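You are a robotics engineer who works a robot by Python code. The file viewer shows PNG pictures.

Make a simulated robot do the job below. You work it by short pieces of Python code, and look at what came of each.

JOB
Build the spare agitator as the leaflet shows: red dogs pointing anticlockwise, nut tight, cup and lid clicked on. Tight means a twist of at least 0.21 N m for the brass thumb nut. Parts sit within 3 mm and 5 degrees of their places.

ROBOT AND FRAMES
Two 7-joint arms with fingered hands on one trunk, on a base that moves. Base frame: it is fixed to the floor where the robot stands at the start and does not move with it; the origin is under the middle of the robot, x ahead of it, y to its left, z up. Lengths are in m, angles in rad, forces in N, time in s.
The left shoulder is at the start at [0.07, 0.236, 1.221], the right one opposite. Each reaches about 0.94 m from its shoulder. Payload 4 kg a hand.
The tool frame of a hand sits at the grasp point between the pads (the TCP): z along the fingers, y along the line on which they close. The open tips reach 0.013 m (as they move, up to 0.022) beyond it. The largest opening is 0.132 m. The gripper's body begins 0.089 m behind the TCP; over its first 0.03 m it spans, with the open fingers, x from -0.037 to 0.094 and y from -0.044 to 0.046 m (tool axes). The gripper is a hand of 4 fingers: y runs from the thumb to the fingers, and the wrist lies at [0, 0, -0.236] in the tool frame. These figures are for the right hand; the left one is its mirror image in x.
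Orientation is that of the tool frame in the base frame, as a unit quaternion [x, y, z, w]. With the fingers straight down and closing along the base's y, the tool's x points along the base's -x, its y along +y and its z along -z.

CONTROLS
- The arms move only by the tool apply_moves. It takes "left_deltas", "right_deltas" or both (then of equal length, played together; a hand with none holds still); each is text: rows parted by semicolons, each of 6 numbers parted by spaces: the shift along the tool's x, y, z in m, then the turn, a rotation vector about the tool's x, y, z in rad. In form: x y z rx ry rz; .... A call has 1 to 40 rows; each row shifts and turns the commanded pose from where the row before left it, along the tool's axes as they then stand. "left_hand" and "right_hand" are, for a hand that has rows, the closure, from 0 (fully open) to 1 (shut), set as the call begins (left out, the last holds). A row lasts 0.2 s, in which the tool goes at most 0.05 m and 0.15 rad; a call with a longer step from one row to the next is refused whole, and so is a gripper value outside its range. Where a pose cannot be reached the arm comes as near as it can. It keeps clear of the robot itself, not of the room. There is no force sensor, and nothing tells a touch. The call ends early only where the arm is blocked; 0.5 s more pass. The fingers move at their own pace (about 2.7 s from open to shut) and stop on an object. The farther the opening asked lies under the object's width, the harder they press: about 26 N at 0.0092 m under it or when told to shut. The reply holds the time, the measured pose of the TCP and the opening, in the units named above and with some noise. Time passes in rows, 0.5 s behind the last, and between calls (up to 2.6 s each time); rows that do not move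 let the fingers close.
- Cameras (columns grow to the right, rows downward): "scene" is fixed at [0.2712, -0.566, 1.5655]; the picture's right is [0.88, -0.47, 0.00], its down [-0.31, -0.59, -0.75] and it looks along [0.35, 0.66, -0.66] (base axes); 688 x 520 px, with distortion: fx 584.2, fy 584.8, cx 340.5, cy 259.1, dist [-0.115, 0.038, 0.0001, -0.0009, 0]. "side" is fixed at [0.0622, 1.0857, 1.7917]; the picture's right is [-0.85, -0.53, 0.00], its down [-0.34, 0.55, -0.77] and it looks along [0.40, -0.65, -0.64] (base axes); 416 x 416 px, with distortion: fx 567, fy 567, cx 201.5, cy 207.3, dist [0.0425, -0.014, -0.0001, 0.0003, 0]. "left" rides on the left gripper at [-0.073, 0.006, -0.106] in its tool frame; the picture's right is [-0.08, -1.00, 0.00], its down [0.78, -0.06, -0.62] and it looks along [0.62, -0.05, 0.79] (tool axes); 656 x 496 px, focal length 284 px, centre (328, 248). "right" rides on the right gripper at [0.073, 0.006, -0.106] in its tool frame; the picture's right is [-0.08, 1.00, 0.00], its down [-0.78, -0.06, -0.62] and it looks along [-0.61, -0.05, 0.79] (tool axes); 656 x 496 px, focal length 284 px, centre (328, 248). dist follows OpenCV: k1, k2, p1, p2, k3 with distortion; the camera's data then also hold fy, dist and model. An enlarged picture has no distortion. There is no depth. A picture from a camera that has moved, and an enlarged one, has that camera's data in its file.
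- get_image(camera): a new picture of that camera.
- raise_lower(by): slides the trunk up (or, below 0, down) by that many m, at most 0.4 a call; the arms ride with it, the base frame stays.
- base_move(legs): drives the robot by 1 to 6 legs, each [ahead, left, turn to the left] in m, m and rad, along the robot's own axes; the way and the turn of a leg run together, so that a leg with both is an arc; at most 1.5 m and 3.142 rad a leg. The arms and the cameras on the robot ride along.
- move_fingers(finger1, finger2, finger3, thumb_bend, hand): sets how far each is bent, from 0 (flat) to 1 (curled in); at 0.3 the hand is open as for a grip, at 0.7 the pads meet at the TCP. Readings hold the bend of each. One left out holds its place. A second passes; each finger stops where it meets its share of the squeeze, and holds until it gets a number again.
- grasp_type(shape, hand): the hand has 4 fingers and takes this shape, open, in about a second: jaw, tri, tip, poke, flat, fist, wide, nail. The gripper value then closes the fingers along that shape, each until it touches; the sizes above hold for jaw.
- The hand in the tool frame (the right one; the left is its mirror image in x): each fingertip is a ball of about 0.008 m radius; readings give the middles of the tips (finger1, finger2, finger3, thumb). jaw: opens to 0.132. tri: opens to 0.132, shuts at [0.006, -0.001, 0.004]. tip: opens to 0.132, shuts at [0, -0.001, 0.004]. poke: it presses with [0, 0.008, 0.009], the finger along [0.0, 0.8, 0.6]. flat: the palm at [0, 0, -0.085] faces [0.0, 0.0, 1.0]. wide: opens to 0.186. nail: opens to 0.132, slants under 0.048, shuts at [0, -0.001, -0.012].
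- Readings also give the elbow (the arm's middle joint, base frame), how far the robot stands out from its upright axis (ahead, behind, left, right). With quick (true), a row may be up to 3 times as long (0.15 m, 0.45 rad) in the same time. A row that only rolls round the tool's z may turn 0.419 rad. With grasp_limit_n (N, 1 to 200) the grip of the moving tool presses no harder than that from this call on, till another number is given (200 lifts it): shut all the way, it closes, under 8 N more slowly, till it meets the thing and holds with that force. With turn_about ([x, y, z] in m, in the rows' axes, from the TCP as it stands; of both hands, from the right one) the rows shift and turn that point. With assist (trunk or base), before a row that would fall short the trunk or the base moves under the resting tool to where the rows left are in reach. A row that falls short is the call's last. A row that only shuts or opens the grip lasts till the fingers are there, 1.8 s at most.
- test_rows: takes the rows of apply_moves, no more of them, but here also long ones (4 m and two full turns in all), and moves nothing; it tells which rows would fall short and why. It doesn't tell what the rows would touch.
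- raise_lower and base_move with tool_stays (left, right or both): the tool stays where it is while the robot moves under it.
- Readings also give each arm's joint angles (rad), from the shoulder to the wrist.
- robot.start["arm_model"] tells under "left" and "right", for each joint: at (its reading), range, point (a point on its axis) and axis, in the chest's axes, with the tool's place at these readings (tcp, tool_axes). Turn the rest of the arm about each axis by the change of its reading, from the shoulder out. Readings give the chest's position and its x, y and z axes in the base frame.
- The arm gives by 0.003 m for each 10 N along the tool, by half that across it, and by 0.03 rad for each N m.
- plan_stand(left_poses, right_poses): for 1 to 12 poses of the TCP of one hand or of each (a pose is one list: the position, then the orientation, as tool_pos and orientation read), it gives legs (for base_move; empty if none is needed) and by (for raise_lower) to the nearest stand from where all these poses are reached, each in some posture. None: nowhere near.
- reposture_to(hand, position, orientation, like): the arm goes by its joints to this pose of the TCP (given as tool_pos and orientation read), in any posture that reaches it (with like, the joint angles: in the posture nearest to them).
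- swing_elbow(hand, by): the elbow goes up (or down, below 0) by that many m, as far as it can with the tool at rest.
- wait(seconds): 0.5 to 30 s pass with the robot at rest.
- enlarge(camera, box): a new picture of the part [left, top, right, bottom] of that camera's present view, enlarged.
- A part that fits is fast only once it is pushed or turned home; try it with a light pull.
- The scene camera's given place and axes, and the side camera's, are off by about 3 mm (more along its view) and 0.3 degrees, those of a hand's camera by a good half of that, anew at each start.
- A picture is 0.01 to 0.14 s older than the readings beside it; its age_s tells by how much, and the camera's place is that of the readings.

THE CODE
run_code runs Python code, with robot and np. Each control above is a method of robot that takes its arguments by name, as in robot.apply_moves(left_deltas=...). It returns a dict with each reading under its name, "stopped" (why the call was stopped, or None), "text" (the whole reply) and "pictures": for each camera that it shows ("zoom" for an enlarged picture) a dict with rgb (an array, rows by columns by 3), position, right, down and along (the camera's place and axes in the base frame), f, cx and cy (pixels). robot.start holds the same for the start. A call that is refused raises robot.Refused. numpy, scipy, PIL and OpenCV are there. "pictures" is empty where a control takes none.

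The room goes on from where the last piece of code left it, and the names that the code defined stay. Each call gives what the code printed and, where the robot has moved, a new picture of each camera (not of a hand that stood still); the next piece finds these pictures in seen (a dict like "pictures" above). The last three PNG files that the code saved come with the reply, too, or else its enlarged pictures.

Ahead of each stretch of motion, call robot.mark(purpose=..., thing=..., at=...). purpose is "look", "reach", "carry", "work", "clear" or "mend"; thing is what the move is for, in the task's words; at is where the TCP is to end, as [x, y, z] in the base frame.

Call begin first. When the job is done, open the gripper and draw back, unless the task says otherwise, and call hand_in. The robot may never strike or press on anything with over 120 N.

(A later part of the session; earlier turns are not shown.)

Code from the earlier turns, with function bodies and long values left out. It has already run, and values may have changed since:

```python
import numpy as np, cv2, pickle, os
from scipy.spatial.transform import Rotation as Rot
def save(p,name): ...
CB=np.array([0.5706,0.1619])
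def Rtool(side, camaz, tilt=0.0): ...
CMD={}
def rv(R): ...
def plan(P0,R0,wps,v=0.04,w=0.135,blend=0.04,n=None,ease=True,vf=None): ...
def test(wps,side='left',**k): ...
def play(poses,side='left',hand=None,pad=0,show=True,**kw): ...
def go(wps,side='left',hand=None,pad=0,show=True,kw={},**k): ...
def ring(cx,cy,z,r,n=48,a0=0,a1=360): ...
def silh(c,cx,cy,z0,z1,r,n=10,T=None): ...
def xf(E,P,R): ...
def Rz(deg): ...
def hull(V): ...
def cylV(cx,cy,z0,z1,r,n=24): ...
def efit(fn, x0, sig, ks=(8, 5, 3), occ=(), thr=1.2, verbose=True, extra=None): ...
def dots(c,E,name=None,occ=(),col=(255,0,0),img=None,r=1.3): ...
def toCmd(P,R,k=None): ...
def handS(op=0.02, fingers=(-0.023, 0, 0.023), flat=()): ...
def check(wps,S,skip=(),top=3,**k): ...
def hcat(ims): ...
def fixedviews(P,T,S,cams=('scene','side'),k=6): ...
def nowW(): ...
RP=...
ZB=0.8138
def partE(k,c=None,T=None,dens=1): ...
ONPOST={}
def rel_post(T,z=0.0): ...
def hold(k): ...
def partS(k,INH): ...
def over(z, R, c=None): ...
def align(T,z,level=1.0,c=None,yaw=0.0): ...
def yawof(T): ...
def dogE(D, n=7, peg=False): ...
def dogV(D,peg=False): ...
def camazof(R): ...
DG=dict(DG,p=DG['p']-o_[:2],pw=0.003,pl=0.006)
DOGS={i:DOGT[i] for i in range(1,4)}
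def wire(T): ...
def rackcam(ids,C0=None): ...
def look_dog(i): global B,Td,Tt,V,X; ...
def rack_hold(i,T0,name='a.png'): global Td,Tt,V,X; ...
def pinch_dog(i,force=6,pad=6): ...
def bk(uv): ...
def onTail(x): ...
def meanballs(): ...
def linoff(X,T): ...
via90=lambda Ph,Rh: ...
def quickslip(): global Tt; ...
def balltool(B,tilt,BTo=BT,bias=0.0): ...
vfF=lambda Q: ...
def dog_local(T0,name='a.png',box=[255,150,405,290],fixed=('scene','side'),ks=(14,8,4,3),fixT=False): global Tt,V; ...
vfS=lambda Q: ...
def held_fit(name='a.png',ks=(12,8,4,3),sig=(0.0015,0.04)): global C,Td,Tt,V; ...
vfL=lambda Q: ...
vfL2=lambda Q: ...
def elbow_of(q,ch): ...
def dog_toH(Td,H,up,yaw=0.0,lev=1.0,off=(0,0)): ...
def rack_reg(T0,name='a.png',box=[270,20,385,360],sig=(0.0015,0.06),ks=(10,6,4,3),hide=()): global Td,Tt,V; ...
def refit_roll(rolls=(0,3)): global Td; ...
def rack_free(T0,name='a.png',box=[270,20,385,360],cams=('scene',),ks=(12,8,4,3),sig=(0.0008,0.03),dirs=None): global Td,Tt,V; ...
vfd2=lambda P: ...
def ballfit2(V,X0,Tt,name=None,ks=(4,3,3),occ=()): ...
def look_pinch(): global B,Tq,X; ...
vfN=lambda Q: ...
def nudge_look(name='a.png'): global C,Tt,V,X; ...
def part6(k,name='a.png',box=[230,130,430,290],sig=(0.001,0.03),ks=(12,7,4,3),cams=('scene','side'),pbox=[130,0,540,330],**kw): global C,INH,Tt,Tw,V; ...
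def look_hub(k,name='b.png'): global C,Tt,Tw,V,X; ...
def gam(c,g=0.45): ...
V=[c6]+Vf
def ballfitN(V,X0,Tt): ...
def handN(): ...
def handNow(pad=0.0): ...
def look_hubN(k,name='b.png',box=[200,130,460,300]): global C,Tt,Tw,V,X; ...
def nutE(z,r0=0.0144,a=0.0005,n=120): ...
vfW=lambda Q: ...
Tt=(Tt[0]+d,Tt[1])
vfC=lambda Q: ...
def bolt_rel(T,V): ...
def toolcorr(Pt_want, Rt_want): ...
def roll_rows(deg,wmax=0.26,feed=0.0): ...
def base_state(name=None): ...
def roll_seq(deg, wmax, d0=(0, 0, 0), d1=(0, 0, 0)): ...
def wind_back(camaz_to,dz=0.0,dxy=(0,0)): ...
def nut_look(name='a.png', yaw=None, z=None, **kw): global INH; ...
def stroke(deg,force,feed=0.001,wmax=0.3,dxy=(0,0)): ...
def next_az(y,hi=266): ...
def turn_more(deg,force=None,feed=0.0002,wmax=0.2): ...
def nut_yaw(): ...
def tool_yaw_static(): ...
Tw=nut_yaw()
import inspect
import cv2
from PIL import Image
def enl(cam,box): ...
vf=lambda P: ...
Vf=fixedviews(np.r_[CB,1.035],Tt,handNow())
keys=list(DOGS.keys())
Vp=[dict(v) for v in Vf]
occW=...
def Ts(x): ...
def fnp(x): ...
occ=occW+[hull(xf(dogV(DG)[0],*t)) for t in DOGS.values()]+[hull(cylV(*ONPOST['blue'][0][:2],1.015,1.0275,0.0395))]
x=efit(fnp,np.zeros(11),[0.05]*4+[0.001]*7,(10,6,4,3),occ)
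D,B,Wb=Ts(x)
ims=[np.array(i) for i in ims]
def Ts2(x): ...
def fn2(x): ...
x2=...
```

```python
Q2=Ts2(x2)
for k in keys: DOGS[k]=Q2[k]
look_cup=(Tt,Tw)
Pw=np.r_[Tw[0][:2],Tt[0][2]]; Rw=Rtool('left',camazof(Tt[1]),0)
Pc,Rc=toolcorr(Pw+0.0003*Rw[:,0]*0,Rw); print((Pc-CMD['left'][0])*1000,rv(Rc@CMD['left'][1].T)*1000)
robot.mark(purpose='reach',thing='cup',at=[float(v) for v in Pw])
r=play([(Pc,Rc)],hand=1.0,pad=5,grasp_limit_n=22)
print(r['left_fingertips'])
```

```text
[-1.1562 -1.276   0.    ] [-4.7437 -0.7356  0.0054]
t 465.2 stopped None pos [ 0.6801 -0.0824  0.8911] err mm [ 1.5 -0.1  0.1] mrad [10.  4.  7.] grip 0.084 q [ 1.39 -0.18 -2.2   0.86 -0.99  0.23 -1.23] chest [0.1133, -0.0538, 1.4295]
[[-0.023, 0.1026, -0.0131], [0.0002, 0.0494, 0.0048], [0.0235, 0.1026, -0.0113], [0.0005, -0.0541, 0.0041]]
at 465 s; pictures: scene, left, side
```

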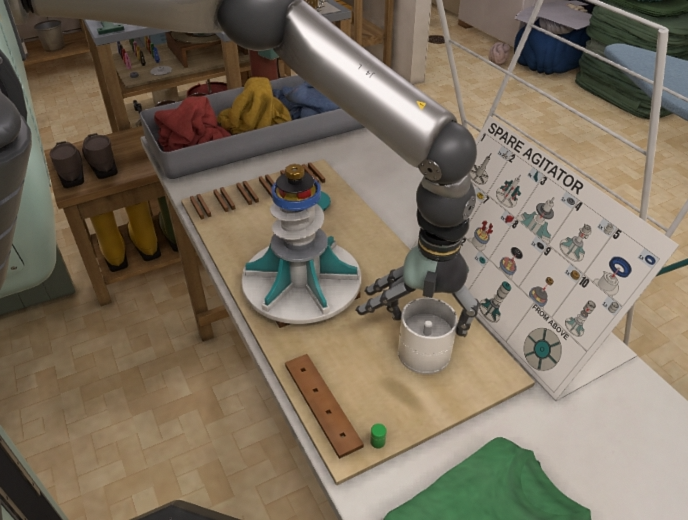

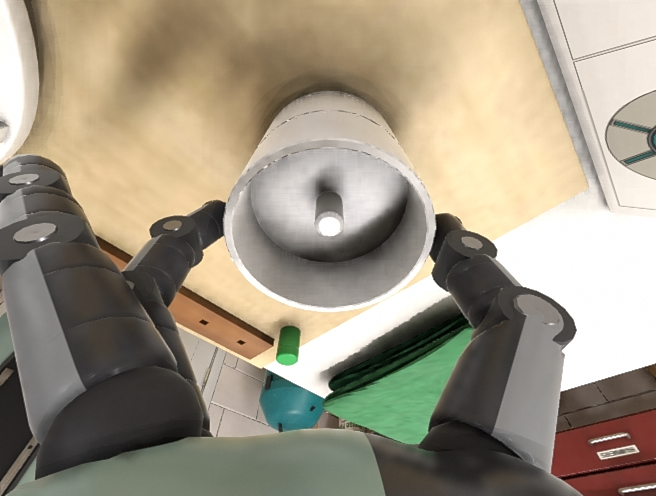

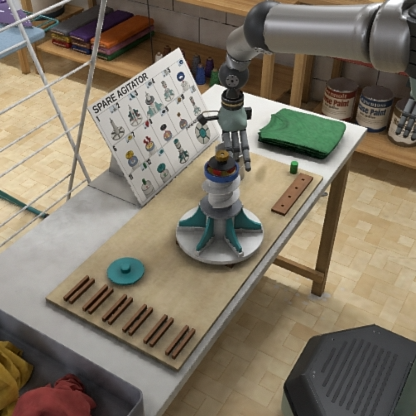

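```python
Tn=nowW(); INH=(Tn[1].T@(Tw[0]-Tn[0]),Tn[1].T@Tw[1]); hold('cup')
part6('cup',box=[212,80,448,322],sig=(0.002,0.03),half=0.075,ks=(16,9,5,3),pbox=[100,0,600,380])
```

```text
edge fit: [(113, 0.39)]
pnp corr [ 0.4851  1.2275 -0.3109] [ 2.4076 -0.3075  1.2696] sd [0.58 0.53 0.43 2.12 1.61 1.58]
tool in W [ 0.6798 -0.0809  0.8914] off cmd mm [ 1.8  1.3 -0.4] mrad [9.7 2.3 5.9]
edge fit: [(70, 1.13), (140, 1.39), (50, 1.23)]
in hand [ 0.  -1.2 78.5] slip mm [ 0.74 -2.08  0.3 ] deg [-1.4 -0.4  0. ]
axis at its foot rel post mm [ 109.91 -243.22] z 0.8129 lean deg (x,y) [-0.42  1.27] yaw 0.1 sd [0.04 0.05 0.08 1.53 1.18 0.01]
at 465 s; pictures: a.png
```

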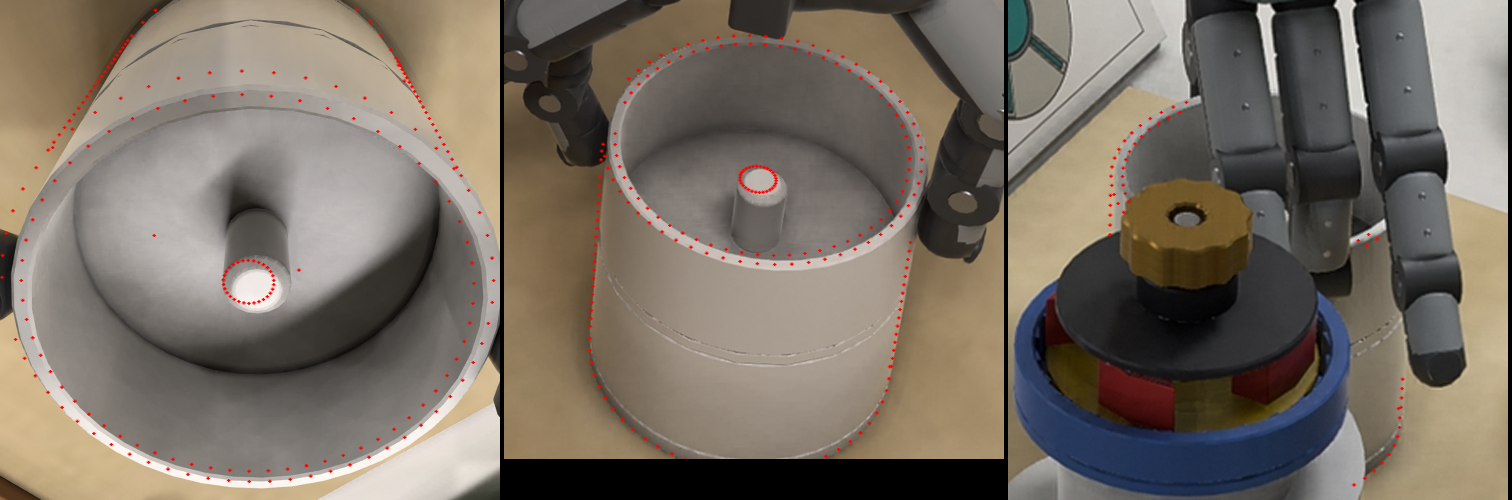

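```python
CP=dict(ro=0.0437,ri=0.0403,zt=0.0877,zf=0.047,pt=0.0744,pr=0.0047)
def cupE(c,T,p=CP,n=72):
    cam=np.array(c['position']); lc=T[1].T@(cam-T[0]); az=np.degrees(np.arctan2(lc[1],lc[0])); d=np.hypot(*lc[:2]); h=np.degrees(np.arccos(min(0.999,p['ro']/d)))
    E=[ring(0,0,p['zt']-0.0005,p['ro'],n//2,az+h+5,az+355-h), ring(0,0,p['zt']+0.0002,p['ri']+0.0002,n//2,az-75,az+75), ring(0,0,p['pt'],p['pr'],24), ring(0,0,0.0008,p['ro'],n//2,az-h+5,az+h-5)]
    Ew=xf(np.vstack(E),*T)
    return np.vstack([Ew,silh(c,0,0,0.006,0.08,p['ro'],24,T)])
def cupfit(T0,V,name='a.png',ks=(30,16,8,4,3),sig=(0.003,0.04),occ=()):
    o=T0[0]+T0[1][:,2]*0.074
    def TT(x):
        Q=Rot.from_rotvec(np.r_[x[3:5],0]).as_matrix(); return (o+x[:3]+Q@(T0[0]-o),Q@T0[1])
    fn=lambda x:[(c,cupE(c,TT(x))) for c in V]
    x=efit(fn,np.zeros(5),[sig[0]]*3+[sig[1]]*2,ks,occ)
    if name: save(hcat([cv2.resize(np.array(dots(c,E,None,occ,col=(255,0,0),r=2.0 if c['rgb'].shape[1]>1000 else 1.0)),None,fx=640/c['rgb'].shape[0],fy=640/c['rgb'].shape[0],interpolation=cv2.INTER_AREA) for c,E in fn(x)]),name)
    return TT(x)
print([v['rgb'].shape for v in V])
T0=(np.r_[Tt[0][:2],ZB],np.eye(3))
T1=cupfit(T0,V[:1]); print(T1[0],np.degrees(rv(T1[1])))
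T2=cupfit(T0,V[1:2],name='b.png',ks=(14,8,4,3)); print(T2[0],np.degrees(rv(T2[1])))
```

```text
[(1791, 1843, 3), (516, 688, 3), (416, 416, 3)]
edge fit: [(115, 0.53)]
[ 0.6801 -0.0818  0.8144] [-0.0413  0.3145  0.    ]
edge fit: [(132, 0.24)]
[ 0.6794 -0.0824  0.8151] [ 0.1466 -0.0703  0.    ]
at 465 s; pictures: a.png, b.png
```

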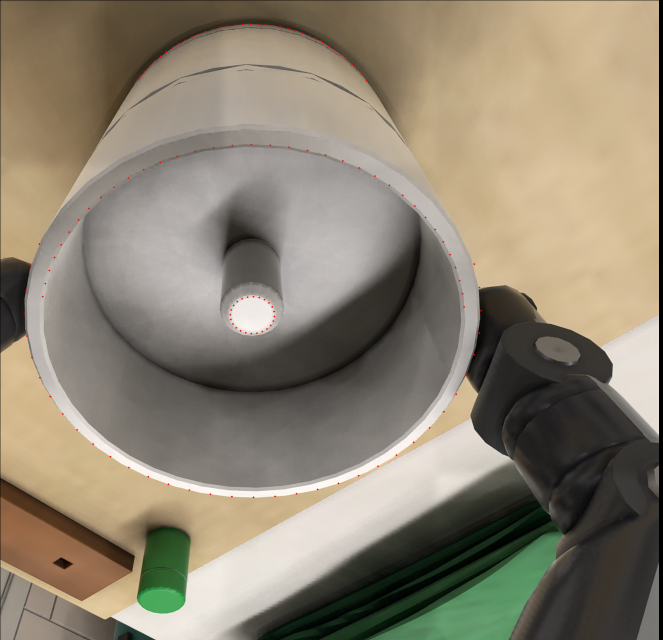

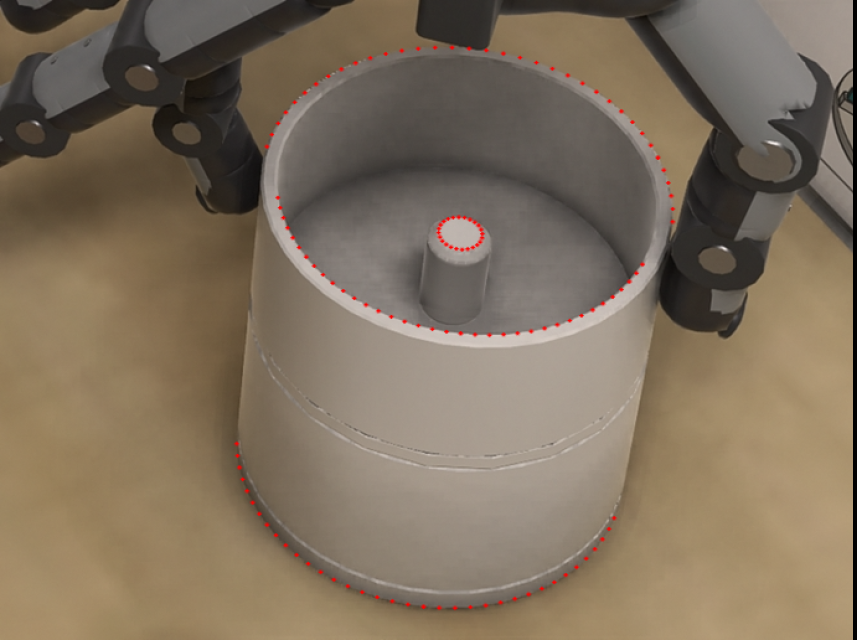

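```python
print(silh(V[0],0,0,0.006,0.08,0.0437,3,T1).round(3))
def cupE(c,T,p=CP,n=72):
    cam=np.array(c['position']); lc=T[1].T@(cam-T[0]); az=np.degrees(np.arctan2(lc[1],lc[0])); d=np.hypot(*lc[:2]); h=np.degrees(np.arccos(min(0.999,p['ro']/d)))
    E=[ring(0,0,p['zt']-0.0005,p['ro'],n//2,az+h+5,az+355-h), ring(0,0,p['zt']+0.0002,p['ri']+0.0002,n//2,az-75,az+75), ring(0,0,p['pt'],p['pr'],24), ring(0,0,0.0008,p['ro'],n//2,az-h+5,az+h-5)]
    for s in (-1,1):
        a=np.radians(az+s*h); z=np.linspace(0.004,0.08,24); E.append(np.c_[np.full(24,p['ro']*np.cos(a)),np.full(24,p['ro']*np.sin(a)),z,np.zeros((24,2)),np.ones(24)])
    return xf(np.vstack(E),*T)
T1=cupfit(T1,V[:1],ks=(8,4,3)); print(T1[0],np.degrees(rv(T1[1])))
T2=cupfit(T2,V[1:2],name='b.png',ks=(6,4,3)); print(T2[0],np.degrees(rv(T2[1])))
INH=(Tt[1].T@(T1[0]-Tt[0]),Tt[1].T@T1[1]); print(INH[0]*1000,np.degrees(rv(INH[1]@Rtool('left',camazof(Tt[1]),0))))
INH0=INH
```

```text
[[-0.008  0.043  0.012  0.     0.     1.   ]
 [-0.008  0.043  0.043  0.     0.     1.   ]
 [-0.008  0.043  0.074  0.     0.     1.   ]
 [ 0.044 -0.003  0.012  0.     0.     1.   ]
 [ 0.044 -0.003  0.043  0.     0.     1.   ]
 [ 0.044 -0.003  0.074  0.     0.     1.   ]]
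edge fit: [(161, 0.49)]
[ 0.6801 -0.0818  0.8143] [-0.0518  0.2941 -0.    ]
edge fit: [(180, 0.17)]
[ 0.6793 -0.0826  0.8153] [ 0.1186 -0.1237  0.0001]
[ 0.618  -1.1903 77.0512] [0.1062 0.3794 0.0005]
at 465 s; pictures: a.png, b.png
```

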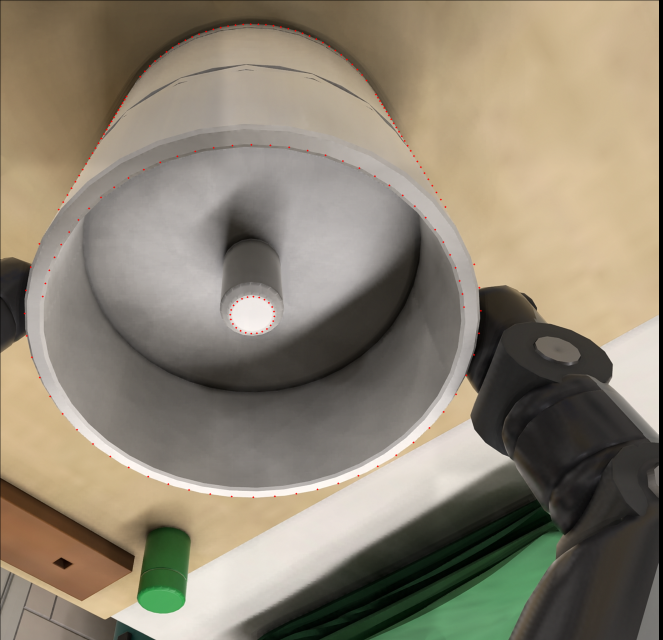

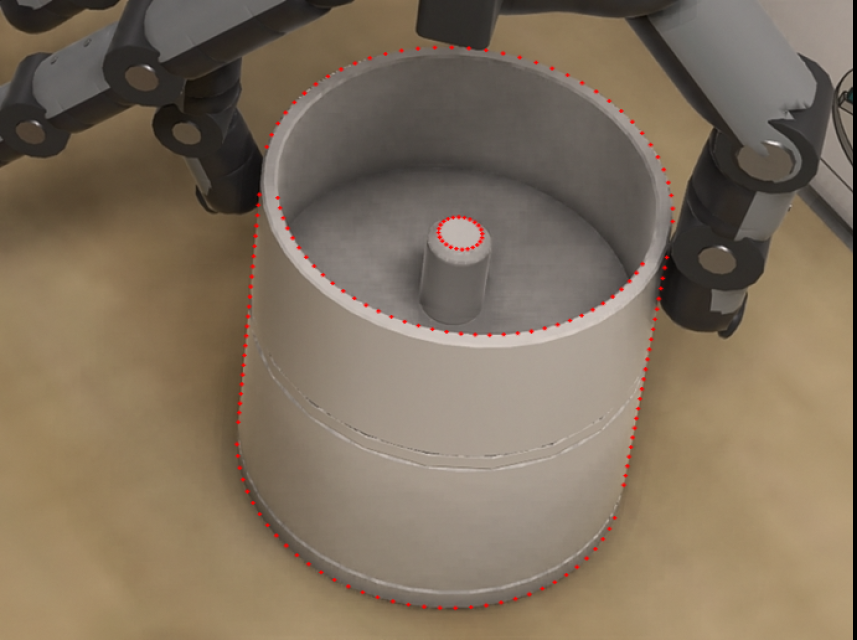

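```python
Pn,Rn=nowW(); R=Rtool('left',43,0); cb=ONPOST['blue'][0][:2]
S=handS(0.087,fingers=(0,),flat=(-0.023,0.023)); Sp=partS('cup',INH)
print(np.array(S).shape,np.array(Sp).shape)
SS=np.vstack([S,Sp])
mid=np.array([0.645,-0.01])
wps=[toCmd(Pn+[0,0,0.06],R)+(0.04,), over(1.06,R,c=mid)+(0.05,), over(1.098,R,c=cb+[0.028,-0.07])+(0.03,), over(1.098,R,c=cb)+(0.015,), over(1.052,R,c=cb)]
vf=lambda P: 0.035 if np.hypot(*(P[:2]-CB))>0.03 else 0.015
ps=plan(*CMD['left'],wps,vf=vf); print(np.array([p[0] for p in ps]).round(3))
check(wps,SS,top=5,vf=vf)
r=test(wps,vf=vf)
```

```text
(88, 4) (120, 4)
[[ 0.679 -0.082  0.903]
 [ 0.679 -0.082  0.931]
 [ 0.677 -0.076  0.964]
 [ 0.671 -0.065  0.996]
 [ 0.665 -0.052  1.027]
 [ 0.66  -0.04   1.058]
 [ 0.654 -0.028  1.089]
 [ 0.646 -0.012  1.118]
 [ 0.636  0.011  1.14 ]
 [ 0.623  0.039  1.154]
 [ 0.61   0.069  1.165]
 [ 0.597  0.099  1.173]
 [ 0.584  0.13   1.174]
 [ 0.577  0.146  1.174]
 [ 0.572  0.159  1.171]
 [ 0.571  0.163  1.157]
 [ 0.571  0.163  1.143]
 [ 0.571  0.163  1.132]
 [ 0.571  0.163  1.128]]
clear
   (8.2, 'set31', 'row', 61, [0.029, -0.032, 0.075, 0.002])
   (9.2, 'table', 'row', 0, [-0.036, 0.019, 0.075, 0.002])
   (9.9, 'dog100', 'row', 61, [-0.028, 0.029, 0.075, 0.002])
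   (9.9, 'dog10', 'row', 61, [-0.041, -0.007, 0.075, 0.002])
   (10.3, 'dog190', 'row', 61, [0.031, 0.027, 0.075, 0.002])
19 rows; every row is in reach
left fingertips at the last pose, as now bent (base frame): [[0.518, 0.252, 1.142], [0.538, 0.197, 1.124], [0.484, 0.221, 1.141], [0.608, 0.122, 1.125]]
at 465 s; pictures: scene, side
```

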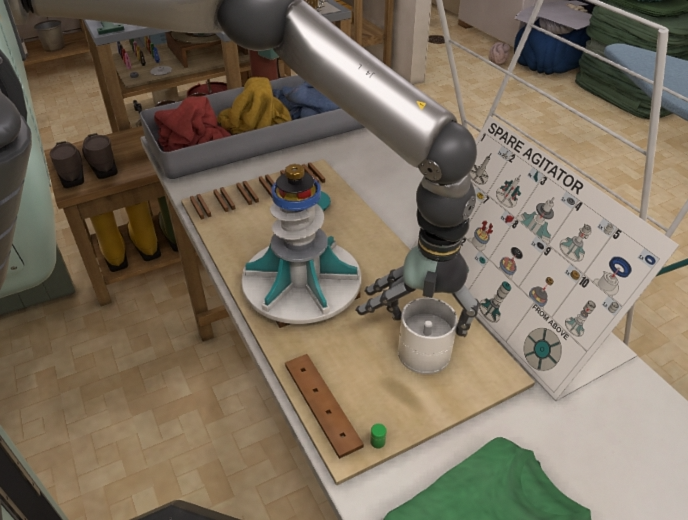

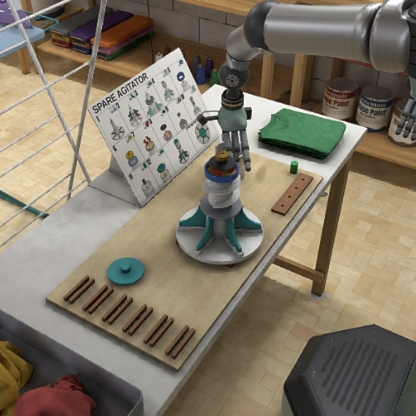

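```python
wps[-1]=over(1.055,R,c=cb)
robot.mark(purpose='carry',thing='cup',at=[float(v) for v in wps[-1][0]])
r=go(wps,vf=vf,pad=1)
print(r['left_fingertips'])
def cup_look(name='a.png',ks=(20,10,5,3),hand=True):
    global Tw,V,Tt,INH,TB
    Tn=nowW(); T0=(Tn[0]+Tn[1]@INH[0],Tn[1]@INH[1])
    V=fixedviews(T0[0]+[0,0,0.03],Tn,handNow())
    Tw=cupfit(T0,V,name,ks=ks); rel_post(Tw); return Tw
cup_look()
```

```text
t 469.5 stopped None pos [0.5711 0.1613 1.1318] err mm [ 0.3 -1.7  0.6] mrad [8. 2. 7.] grip 0.0811 q [ 2.02  0.73 -2.09  2.08 -1.24  0.18 -1.1 ] chest [0.1119, -0.0511, 1.4267]
[[-0.0235, 0.0772, 0.0026], [-0.0009, 0.0449, 0.0054], [0.0231, 0.0863, 0.0001], [0.0004, -0.051, 0.0037]]
edge fit: [(167, 0.27), (119, 0.43)]
axis at its foot rel post mm [ 2.46 -1.71] z 1.0546 lean deg (x,y) [-0.35  0.15] yaw -0.1 sd [0.08 0.1  0.08 2.02 1.84]
at 470 s; pictures: scene, left, side, a.png
```

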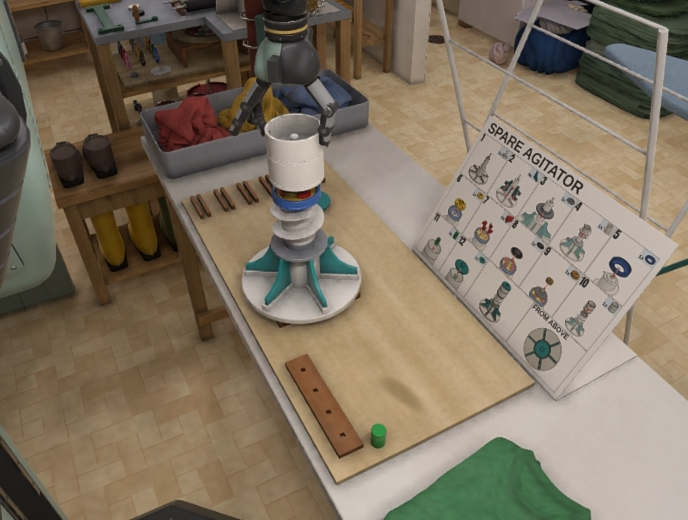

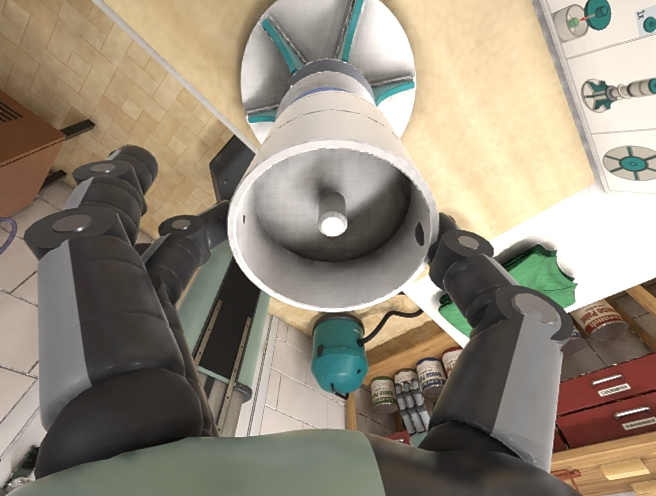

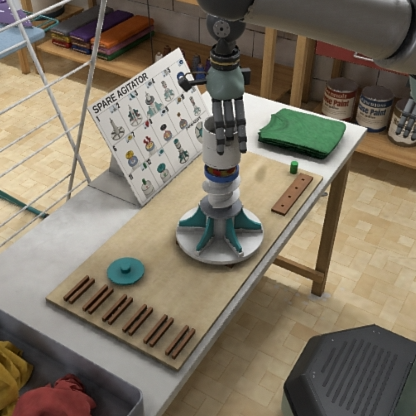

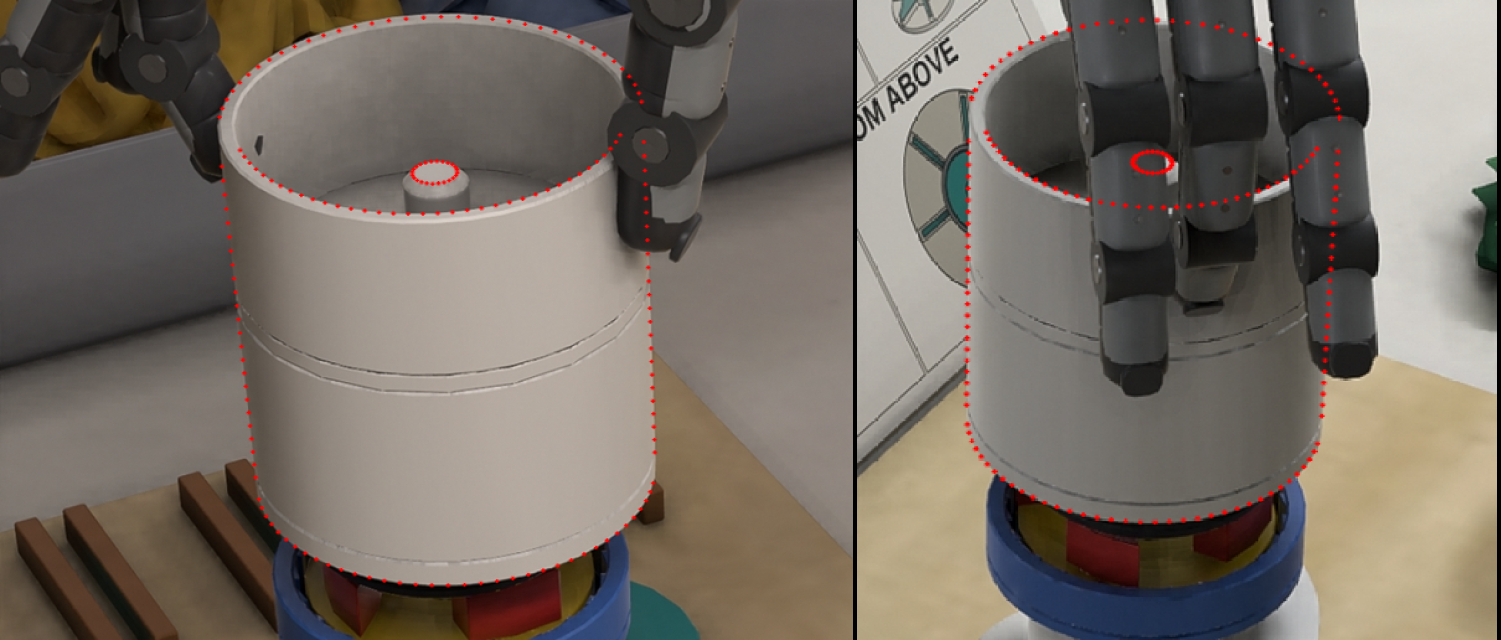

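```python
Pc,Rc=align(Tw,1.0355,level=1.0,c=cb); P0,R0=CMD['left']; print((Pc-P0)*1000,rv(Rc@R0.T)*1000)
poses=[(np.r_[P0[:2]+(Pc-P0)[:2]*a,P0[2]+(Pc-P0)[2]*b],Rot.from_rotvec(a*rv(Rc@R0.T)).as_matrix()@R0) for a,b in [(0.6,0.3),(1,0.68),(1,0.92),(1,1)]]
robot.mark(purpose='carry',thing='cup',at=[float(v) for v in Pc])
Tn=nowW(); INH=(Tn[1].T@(Tw[0]-Tn[0]),Tn[1].T@Tw[1])
r=play(poses,pad=1)
cup_look()
```

```text
[ -1.5697   1.5197 -19.1346] [2.5539 6.1698 0.    ]
t 470.7 stopped None pos [0.5703 0.1635 1.1128] err mm [ 1.1 -1.1  0.8] mrad [ 4. -1.  5.] grip 0.0811 q [ 1.98  0.73 -2.1   2.07 -1.22  0.14 -1.1 ] chest [0.112, -0.051, 1.4267]
edge fit: [(167, 0.28), (115, 0.38)]
axis at its foot rel post mm [ 0.67 -0.18] z 1.0358 lean deg (x,y) [-0.17  0.03] yaw -0.1 sd [0.08 0.1  0.08 2.01 1.82]
at 471 s; pictures: scene, left, side, a.png
```

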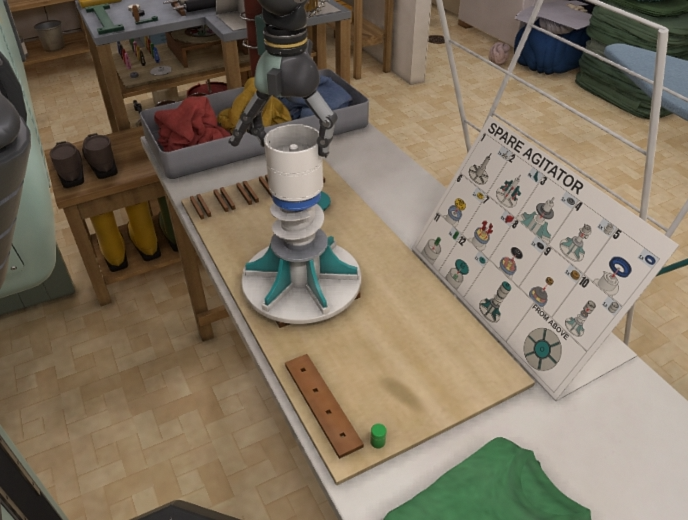

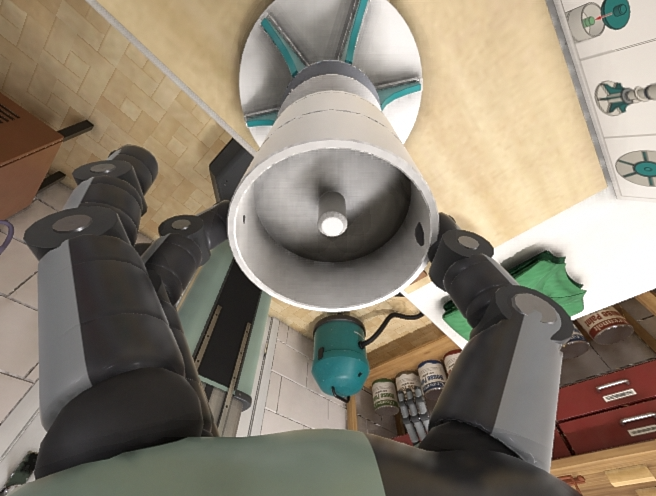

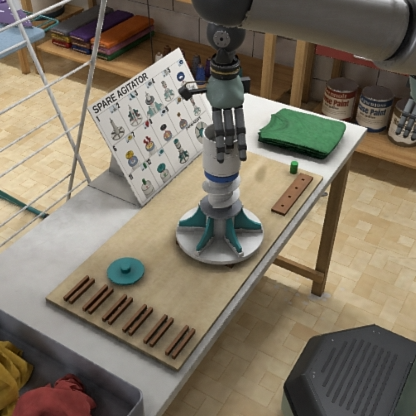

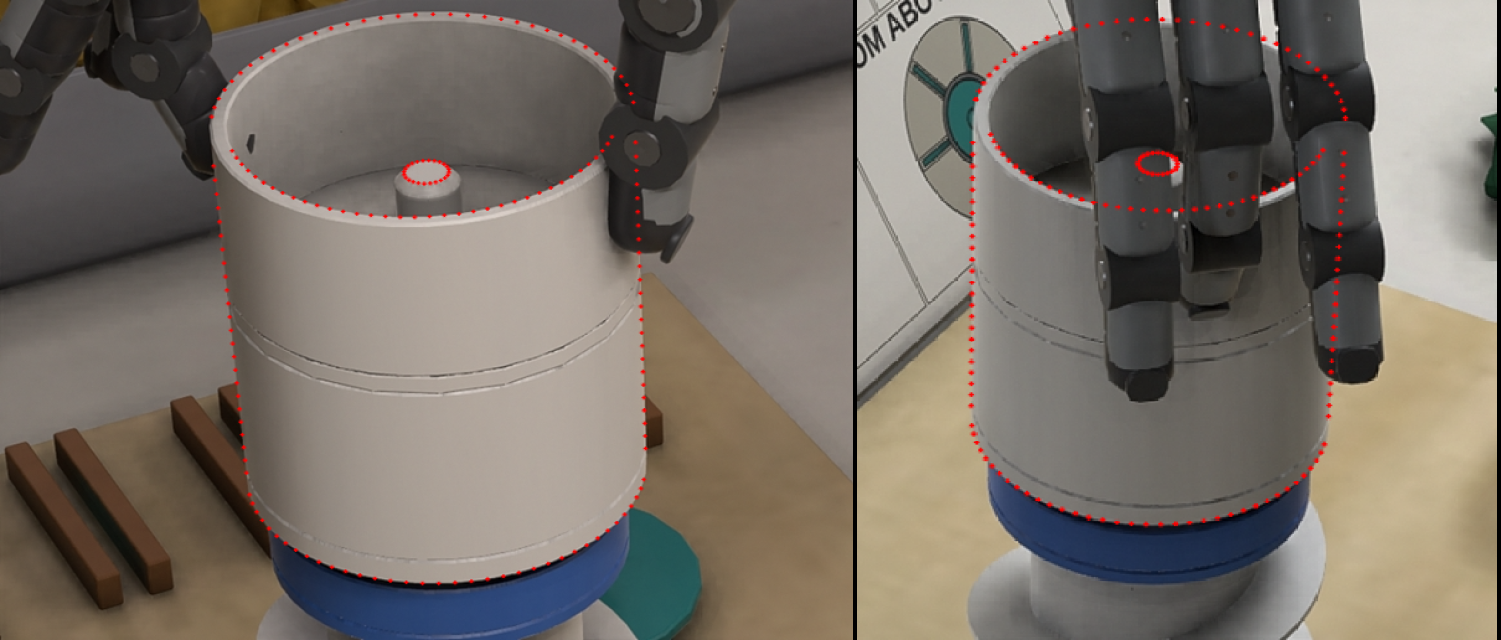

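```python
P0,R0=CMD['left']; d=np.r_[cb-Tw[0][:2],0]
poses=[(P0+d+[0,0,-z],R0) for z in (0.003,0.006,0.009,0.0115)]
robot.mark(purpose='work',thing='cup',at=[float(v) for v in poses[-1][0]])
Tn=nowW(); INH=(Tn[1].T@(Tw[0]-Tn[0]),Tn[1].T@Tw[1]); zc0=P0[2]-Tw[0][2]
r=play(poses,pad=1); print(r['left_fingertips'])
cup_look(); print('commanded foot z',CMD['left'][0][2]-zc0)
```

```text
t 471.8 stopped None pos [0.5701 0.1623 1.104 ] err mm [ 1.2 -2.4  3.5] mrad [ 4. -1.  5.] grip 0.0813 q [ 1.96  0.73 -2.11  2.06 -1.2   0.12 -1.1 ] chest [0.1117, -0.0511, 1.4267]
[[-0.0235, 0.0772, 0.0026], [-0.0009, 0.0449, 0.0054], [0.0231, 0.0863, 0.0001], [0.0004, -0.051, 0.0037]]
edge fit: [(165, 0.28), (116, 0.35)]
axis at its foot rel post mm [ 0.22 -0.14] z 1.0263 lean deg (x,y) [-0.15  0.05] yaw -0.1 sd [0.08 0.1  0.08 2.02 1.82]
commanded foot z 1.0242939740711952
at 472 s; pictures: scene, left, side, a.png
```

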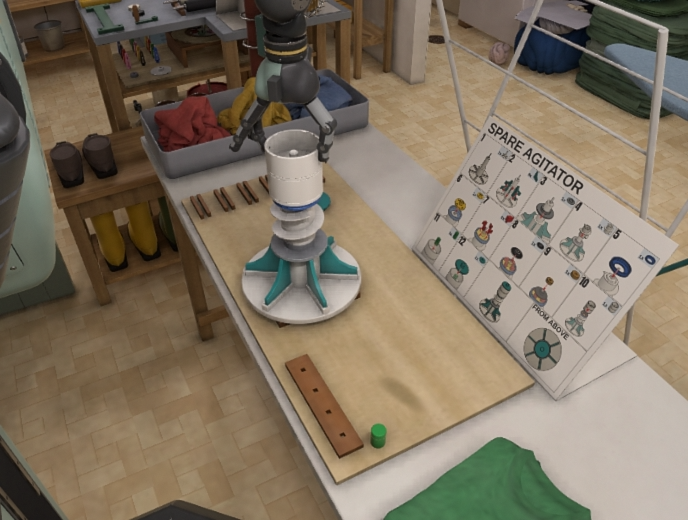

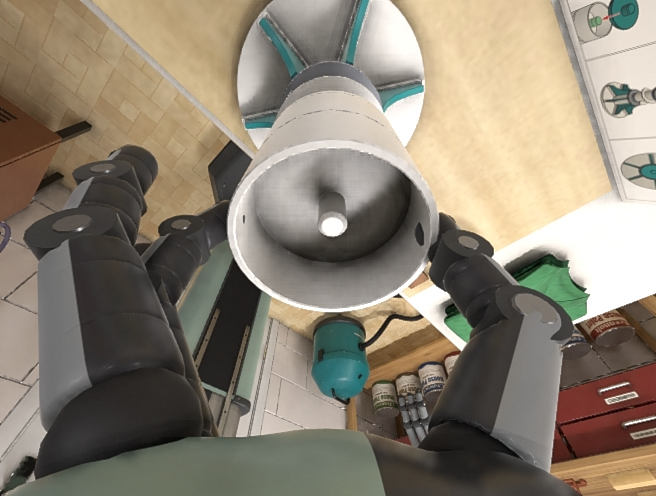

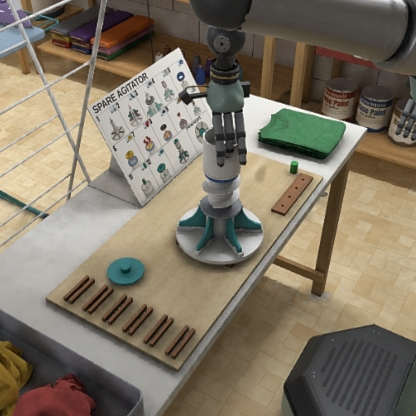

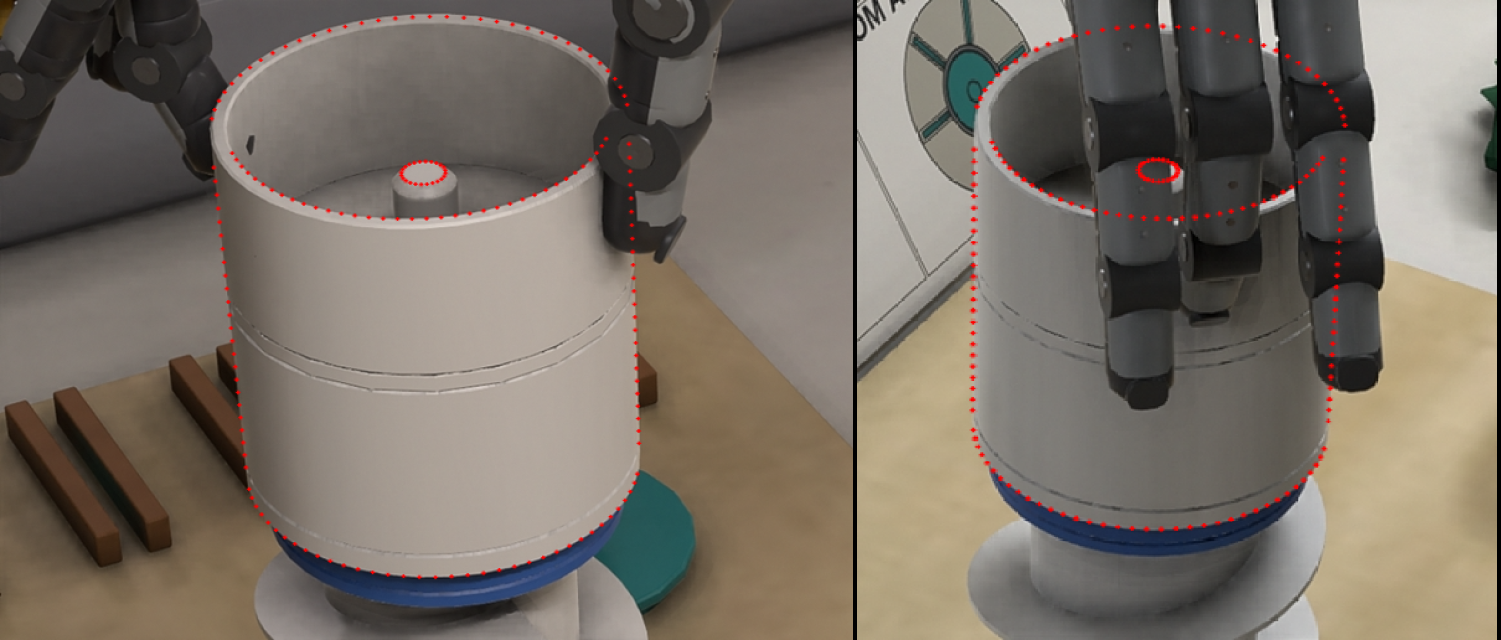

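```python
P0,R0=CMD['left']
poses=[(P0+[0,0,-z],R0) for z in (0.002,0.004)]
robot.mark(purpose='work',thing='cup',at=[float(v) for v in poses[-1][0]])
r=play(poses,pad=2); print(r['left_fingertips'])
cup_look(ks=(12,6,4,3)); print('commanded foot z',CMD['left'][0][2]-zc0)
```

```text
t 472.7 stopped None pos [0.5699 0.1625 1.1022] err mm [ 1.  -2.2  5.7] mrad [ 3. -3.  5.] grip 0.0815 q [ 1.95  0.73 -2.11  2.06 -1.2   0.12 -1.11] chest [0.1112, -0.0522, 1.4272]
[[-0.0235, 0.0772, 0.0026], [-0.0009, 0.0449, 0.0054], [0.0231, 0.0863, 0.0001], [-0.0004, -0.05, 0.0026]]
edge fit: [(167, 0.25), (119, 0.44)]
axis at its foot rel post mm [0.4  0.03] z 1.0251 lean deg (x,y) [-0.07 -0.  ] yaw -0.1 sd [0.08 0.1  0.08 2.02 1.83]
commanded foot z 1.0202939740711952
at 473 s; pictures: scene, side, a.png
```

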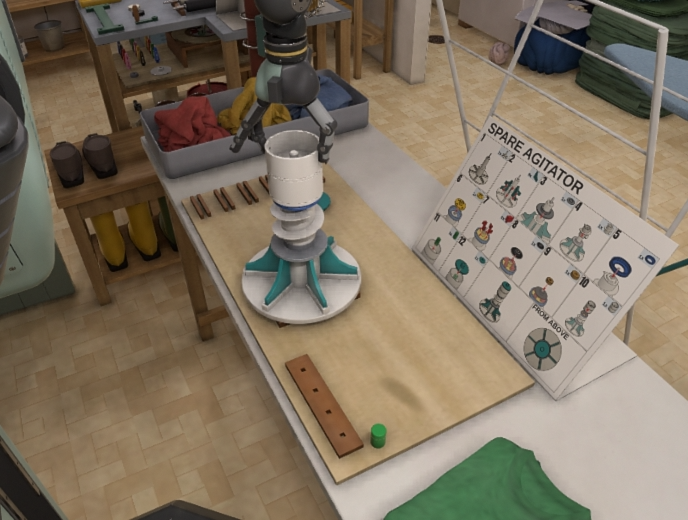

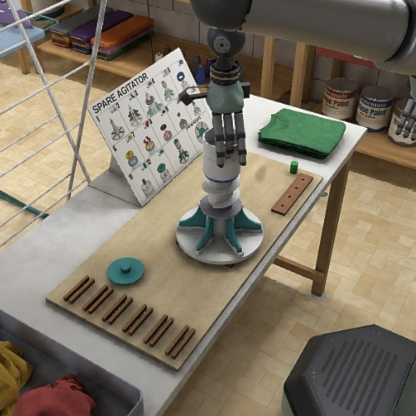

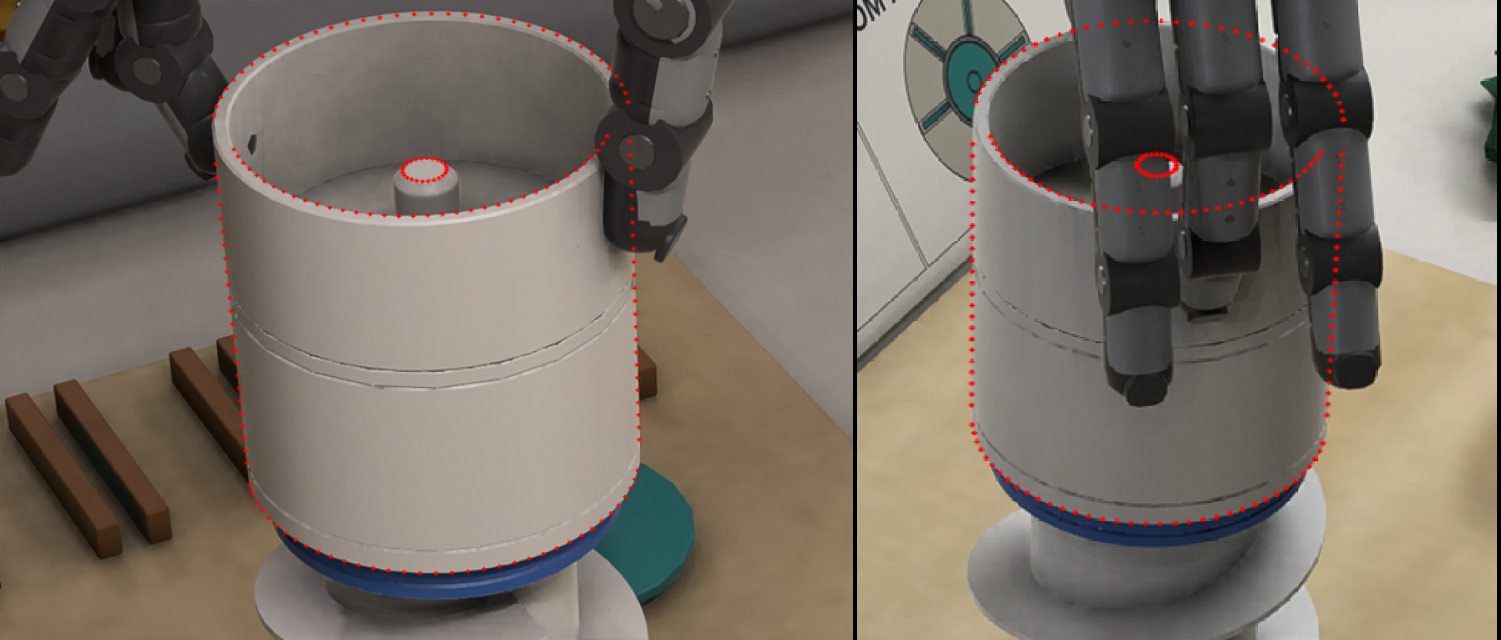

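```python
def blue_z(V,Tc,z0=1.015):
    def fn(x):
        out=[]
        for c in V:
            d=np.array(c['position'][:2])-CB; az=np.degrees(np.arctan2(d[1],d[0]))
            out.append((c,ring(*Tc[0][:2],z0+x[0]+0.0008,0.0397,50,az-60,az+60)))
        return out
    x=efit(fn,np.zeros(1),[0.002],(8,5,3),(),verbose=False); return z0+x[0]
zb_=blue_z(V,Tw); print('ring foot',zb_,'cup foot - ring foot',Tw[0][2]-zb_)
print('before (free):',blue_z(Vp,ONPOST['blue']))
```

```text
ring foot 1.0150978556132215 cup foot - ring foot 0.01004387111280769
before (free): 1.0151961148839834
at 473 s; pictures: none, as the robot has not moved
```

```python
P0,R0=CMD['left']
poses=[(P0+[0,0,-0.0025],R0)]
robot.mark(purpose='work',thing='cup',at=[float(v) for v in poses[-1][0]])
r=play(poses,pad=2); print(r['left_fingertips'])
cup_look(ks=(12,6,4,3)); print('commanded foot z',CMD['left'][0][2]-zc0); zb_=blue_z(V,Tw); print('ring foot',zb_,'cup foot - ring foot',Tw[0][2]-zb_)
```

```text
t 473.4 stopped None pos [0.5701 0.1626 1.1018] err mm [ 1.2 -2.1  7.8] mrad [ 4. -5.  5.] grip 0.0814 q [ 1.95  0.73 -2.11  2.06 -1.2   0.12 -1.11] chest [0.1107, -0.0521, 1.427]
[[-0.0235, 0.0772, 0.0026], [-0.0009, 0.0449, 0.0054], [0.0231, 0.0863, 0.0001], [-0.0004, -0.05, 0.0026]]
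edge fit: [(161, 0.32), (117, 0.41)]
axis at its foot rel post mm [ 0.46 -0.02] z 1.0251 lean deg (x,y) [-0.02  0.07] yaw -0.1 sd [0.08 0.1  0.08 2.04 1.85]
commanded foot z 1.0177939740711952
ring foot 1.0151366215674473 cup foot - ring foot 0.009978115378615371
at 473 s; pictures: scene, side, a.png
```

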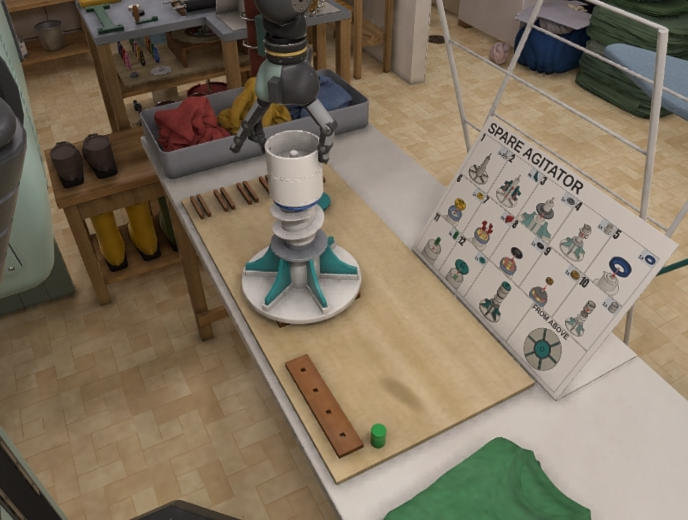

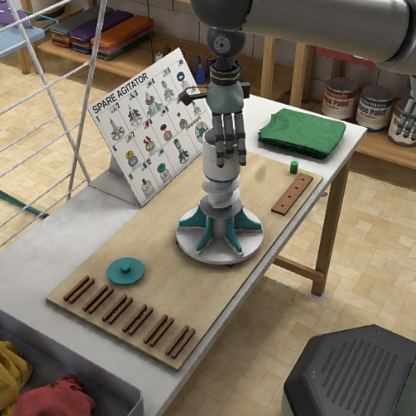

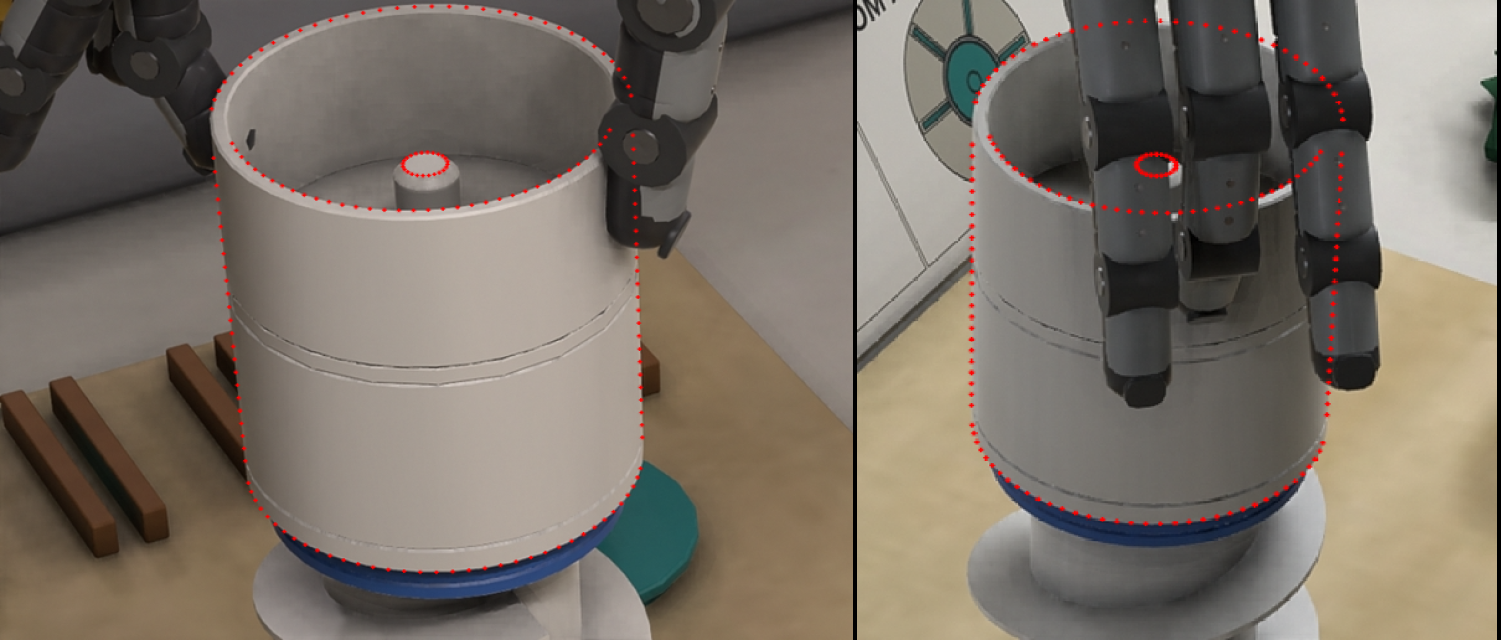

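```python
P0,R0=CMD['left']
poses=[(P0+[0,0,z],R0) for z in (0.003,0.006,0.0087)]
robot.mark(purpose='work',thing='cup',at=[float(v) for v in poses[-1][0]])
r=play(poses,pad=2); print(r['left_fingertips'])
cup_look(ks=(12,6,4,3)); print('commanded foot z',CMD['left'][0][2]-zc0); zb_=blue_z(V,Tw); print('ring foot',zb_,'cup foot - ring foot',Tw[0][2]-zb_)
```

```text
t 474.5 stopped None pos [0.5704 0.1635 1.1036] err mm [ 1.5 -1.2  0.9] mrad [ 4. -1.  5.] grip 0.0815 q [ 1.96  0.72 -2.12  2.06 -1.2   0.12 -1.1 ] chest [0.1133, -0.0505, 1.4294]
[[-0.0235, 0.0772, 0.0026], [-0.0009, 0.0449, 0.0054], [0.0231, 0.0863, 0.0001], [-0.0004, -0.0514, 0.0035]]
edge fit: [(167, 0.33), (115, 0.36)]
axis at its foot rel post mm [0.03 0.44] z 1.0259 lean deg (x,y) [-0.03  0.03] yaw -0.1 sd [0.08 0.1  0.08 2.01 1.83]
commanded foot z 1.0264939740711951
ring foot 1.0158216117686312 cup foot - ring foot 0.010072185228489072
at 475 s; pictures: scene, side, a.png
```

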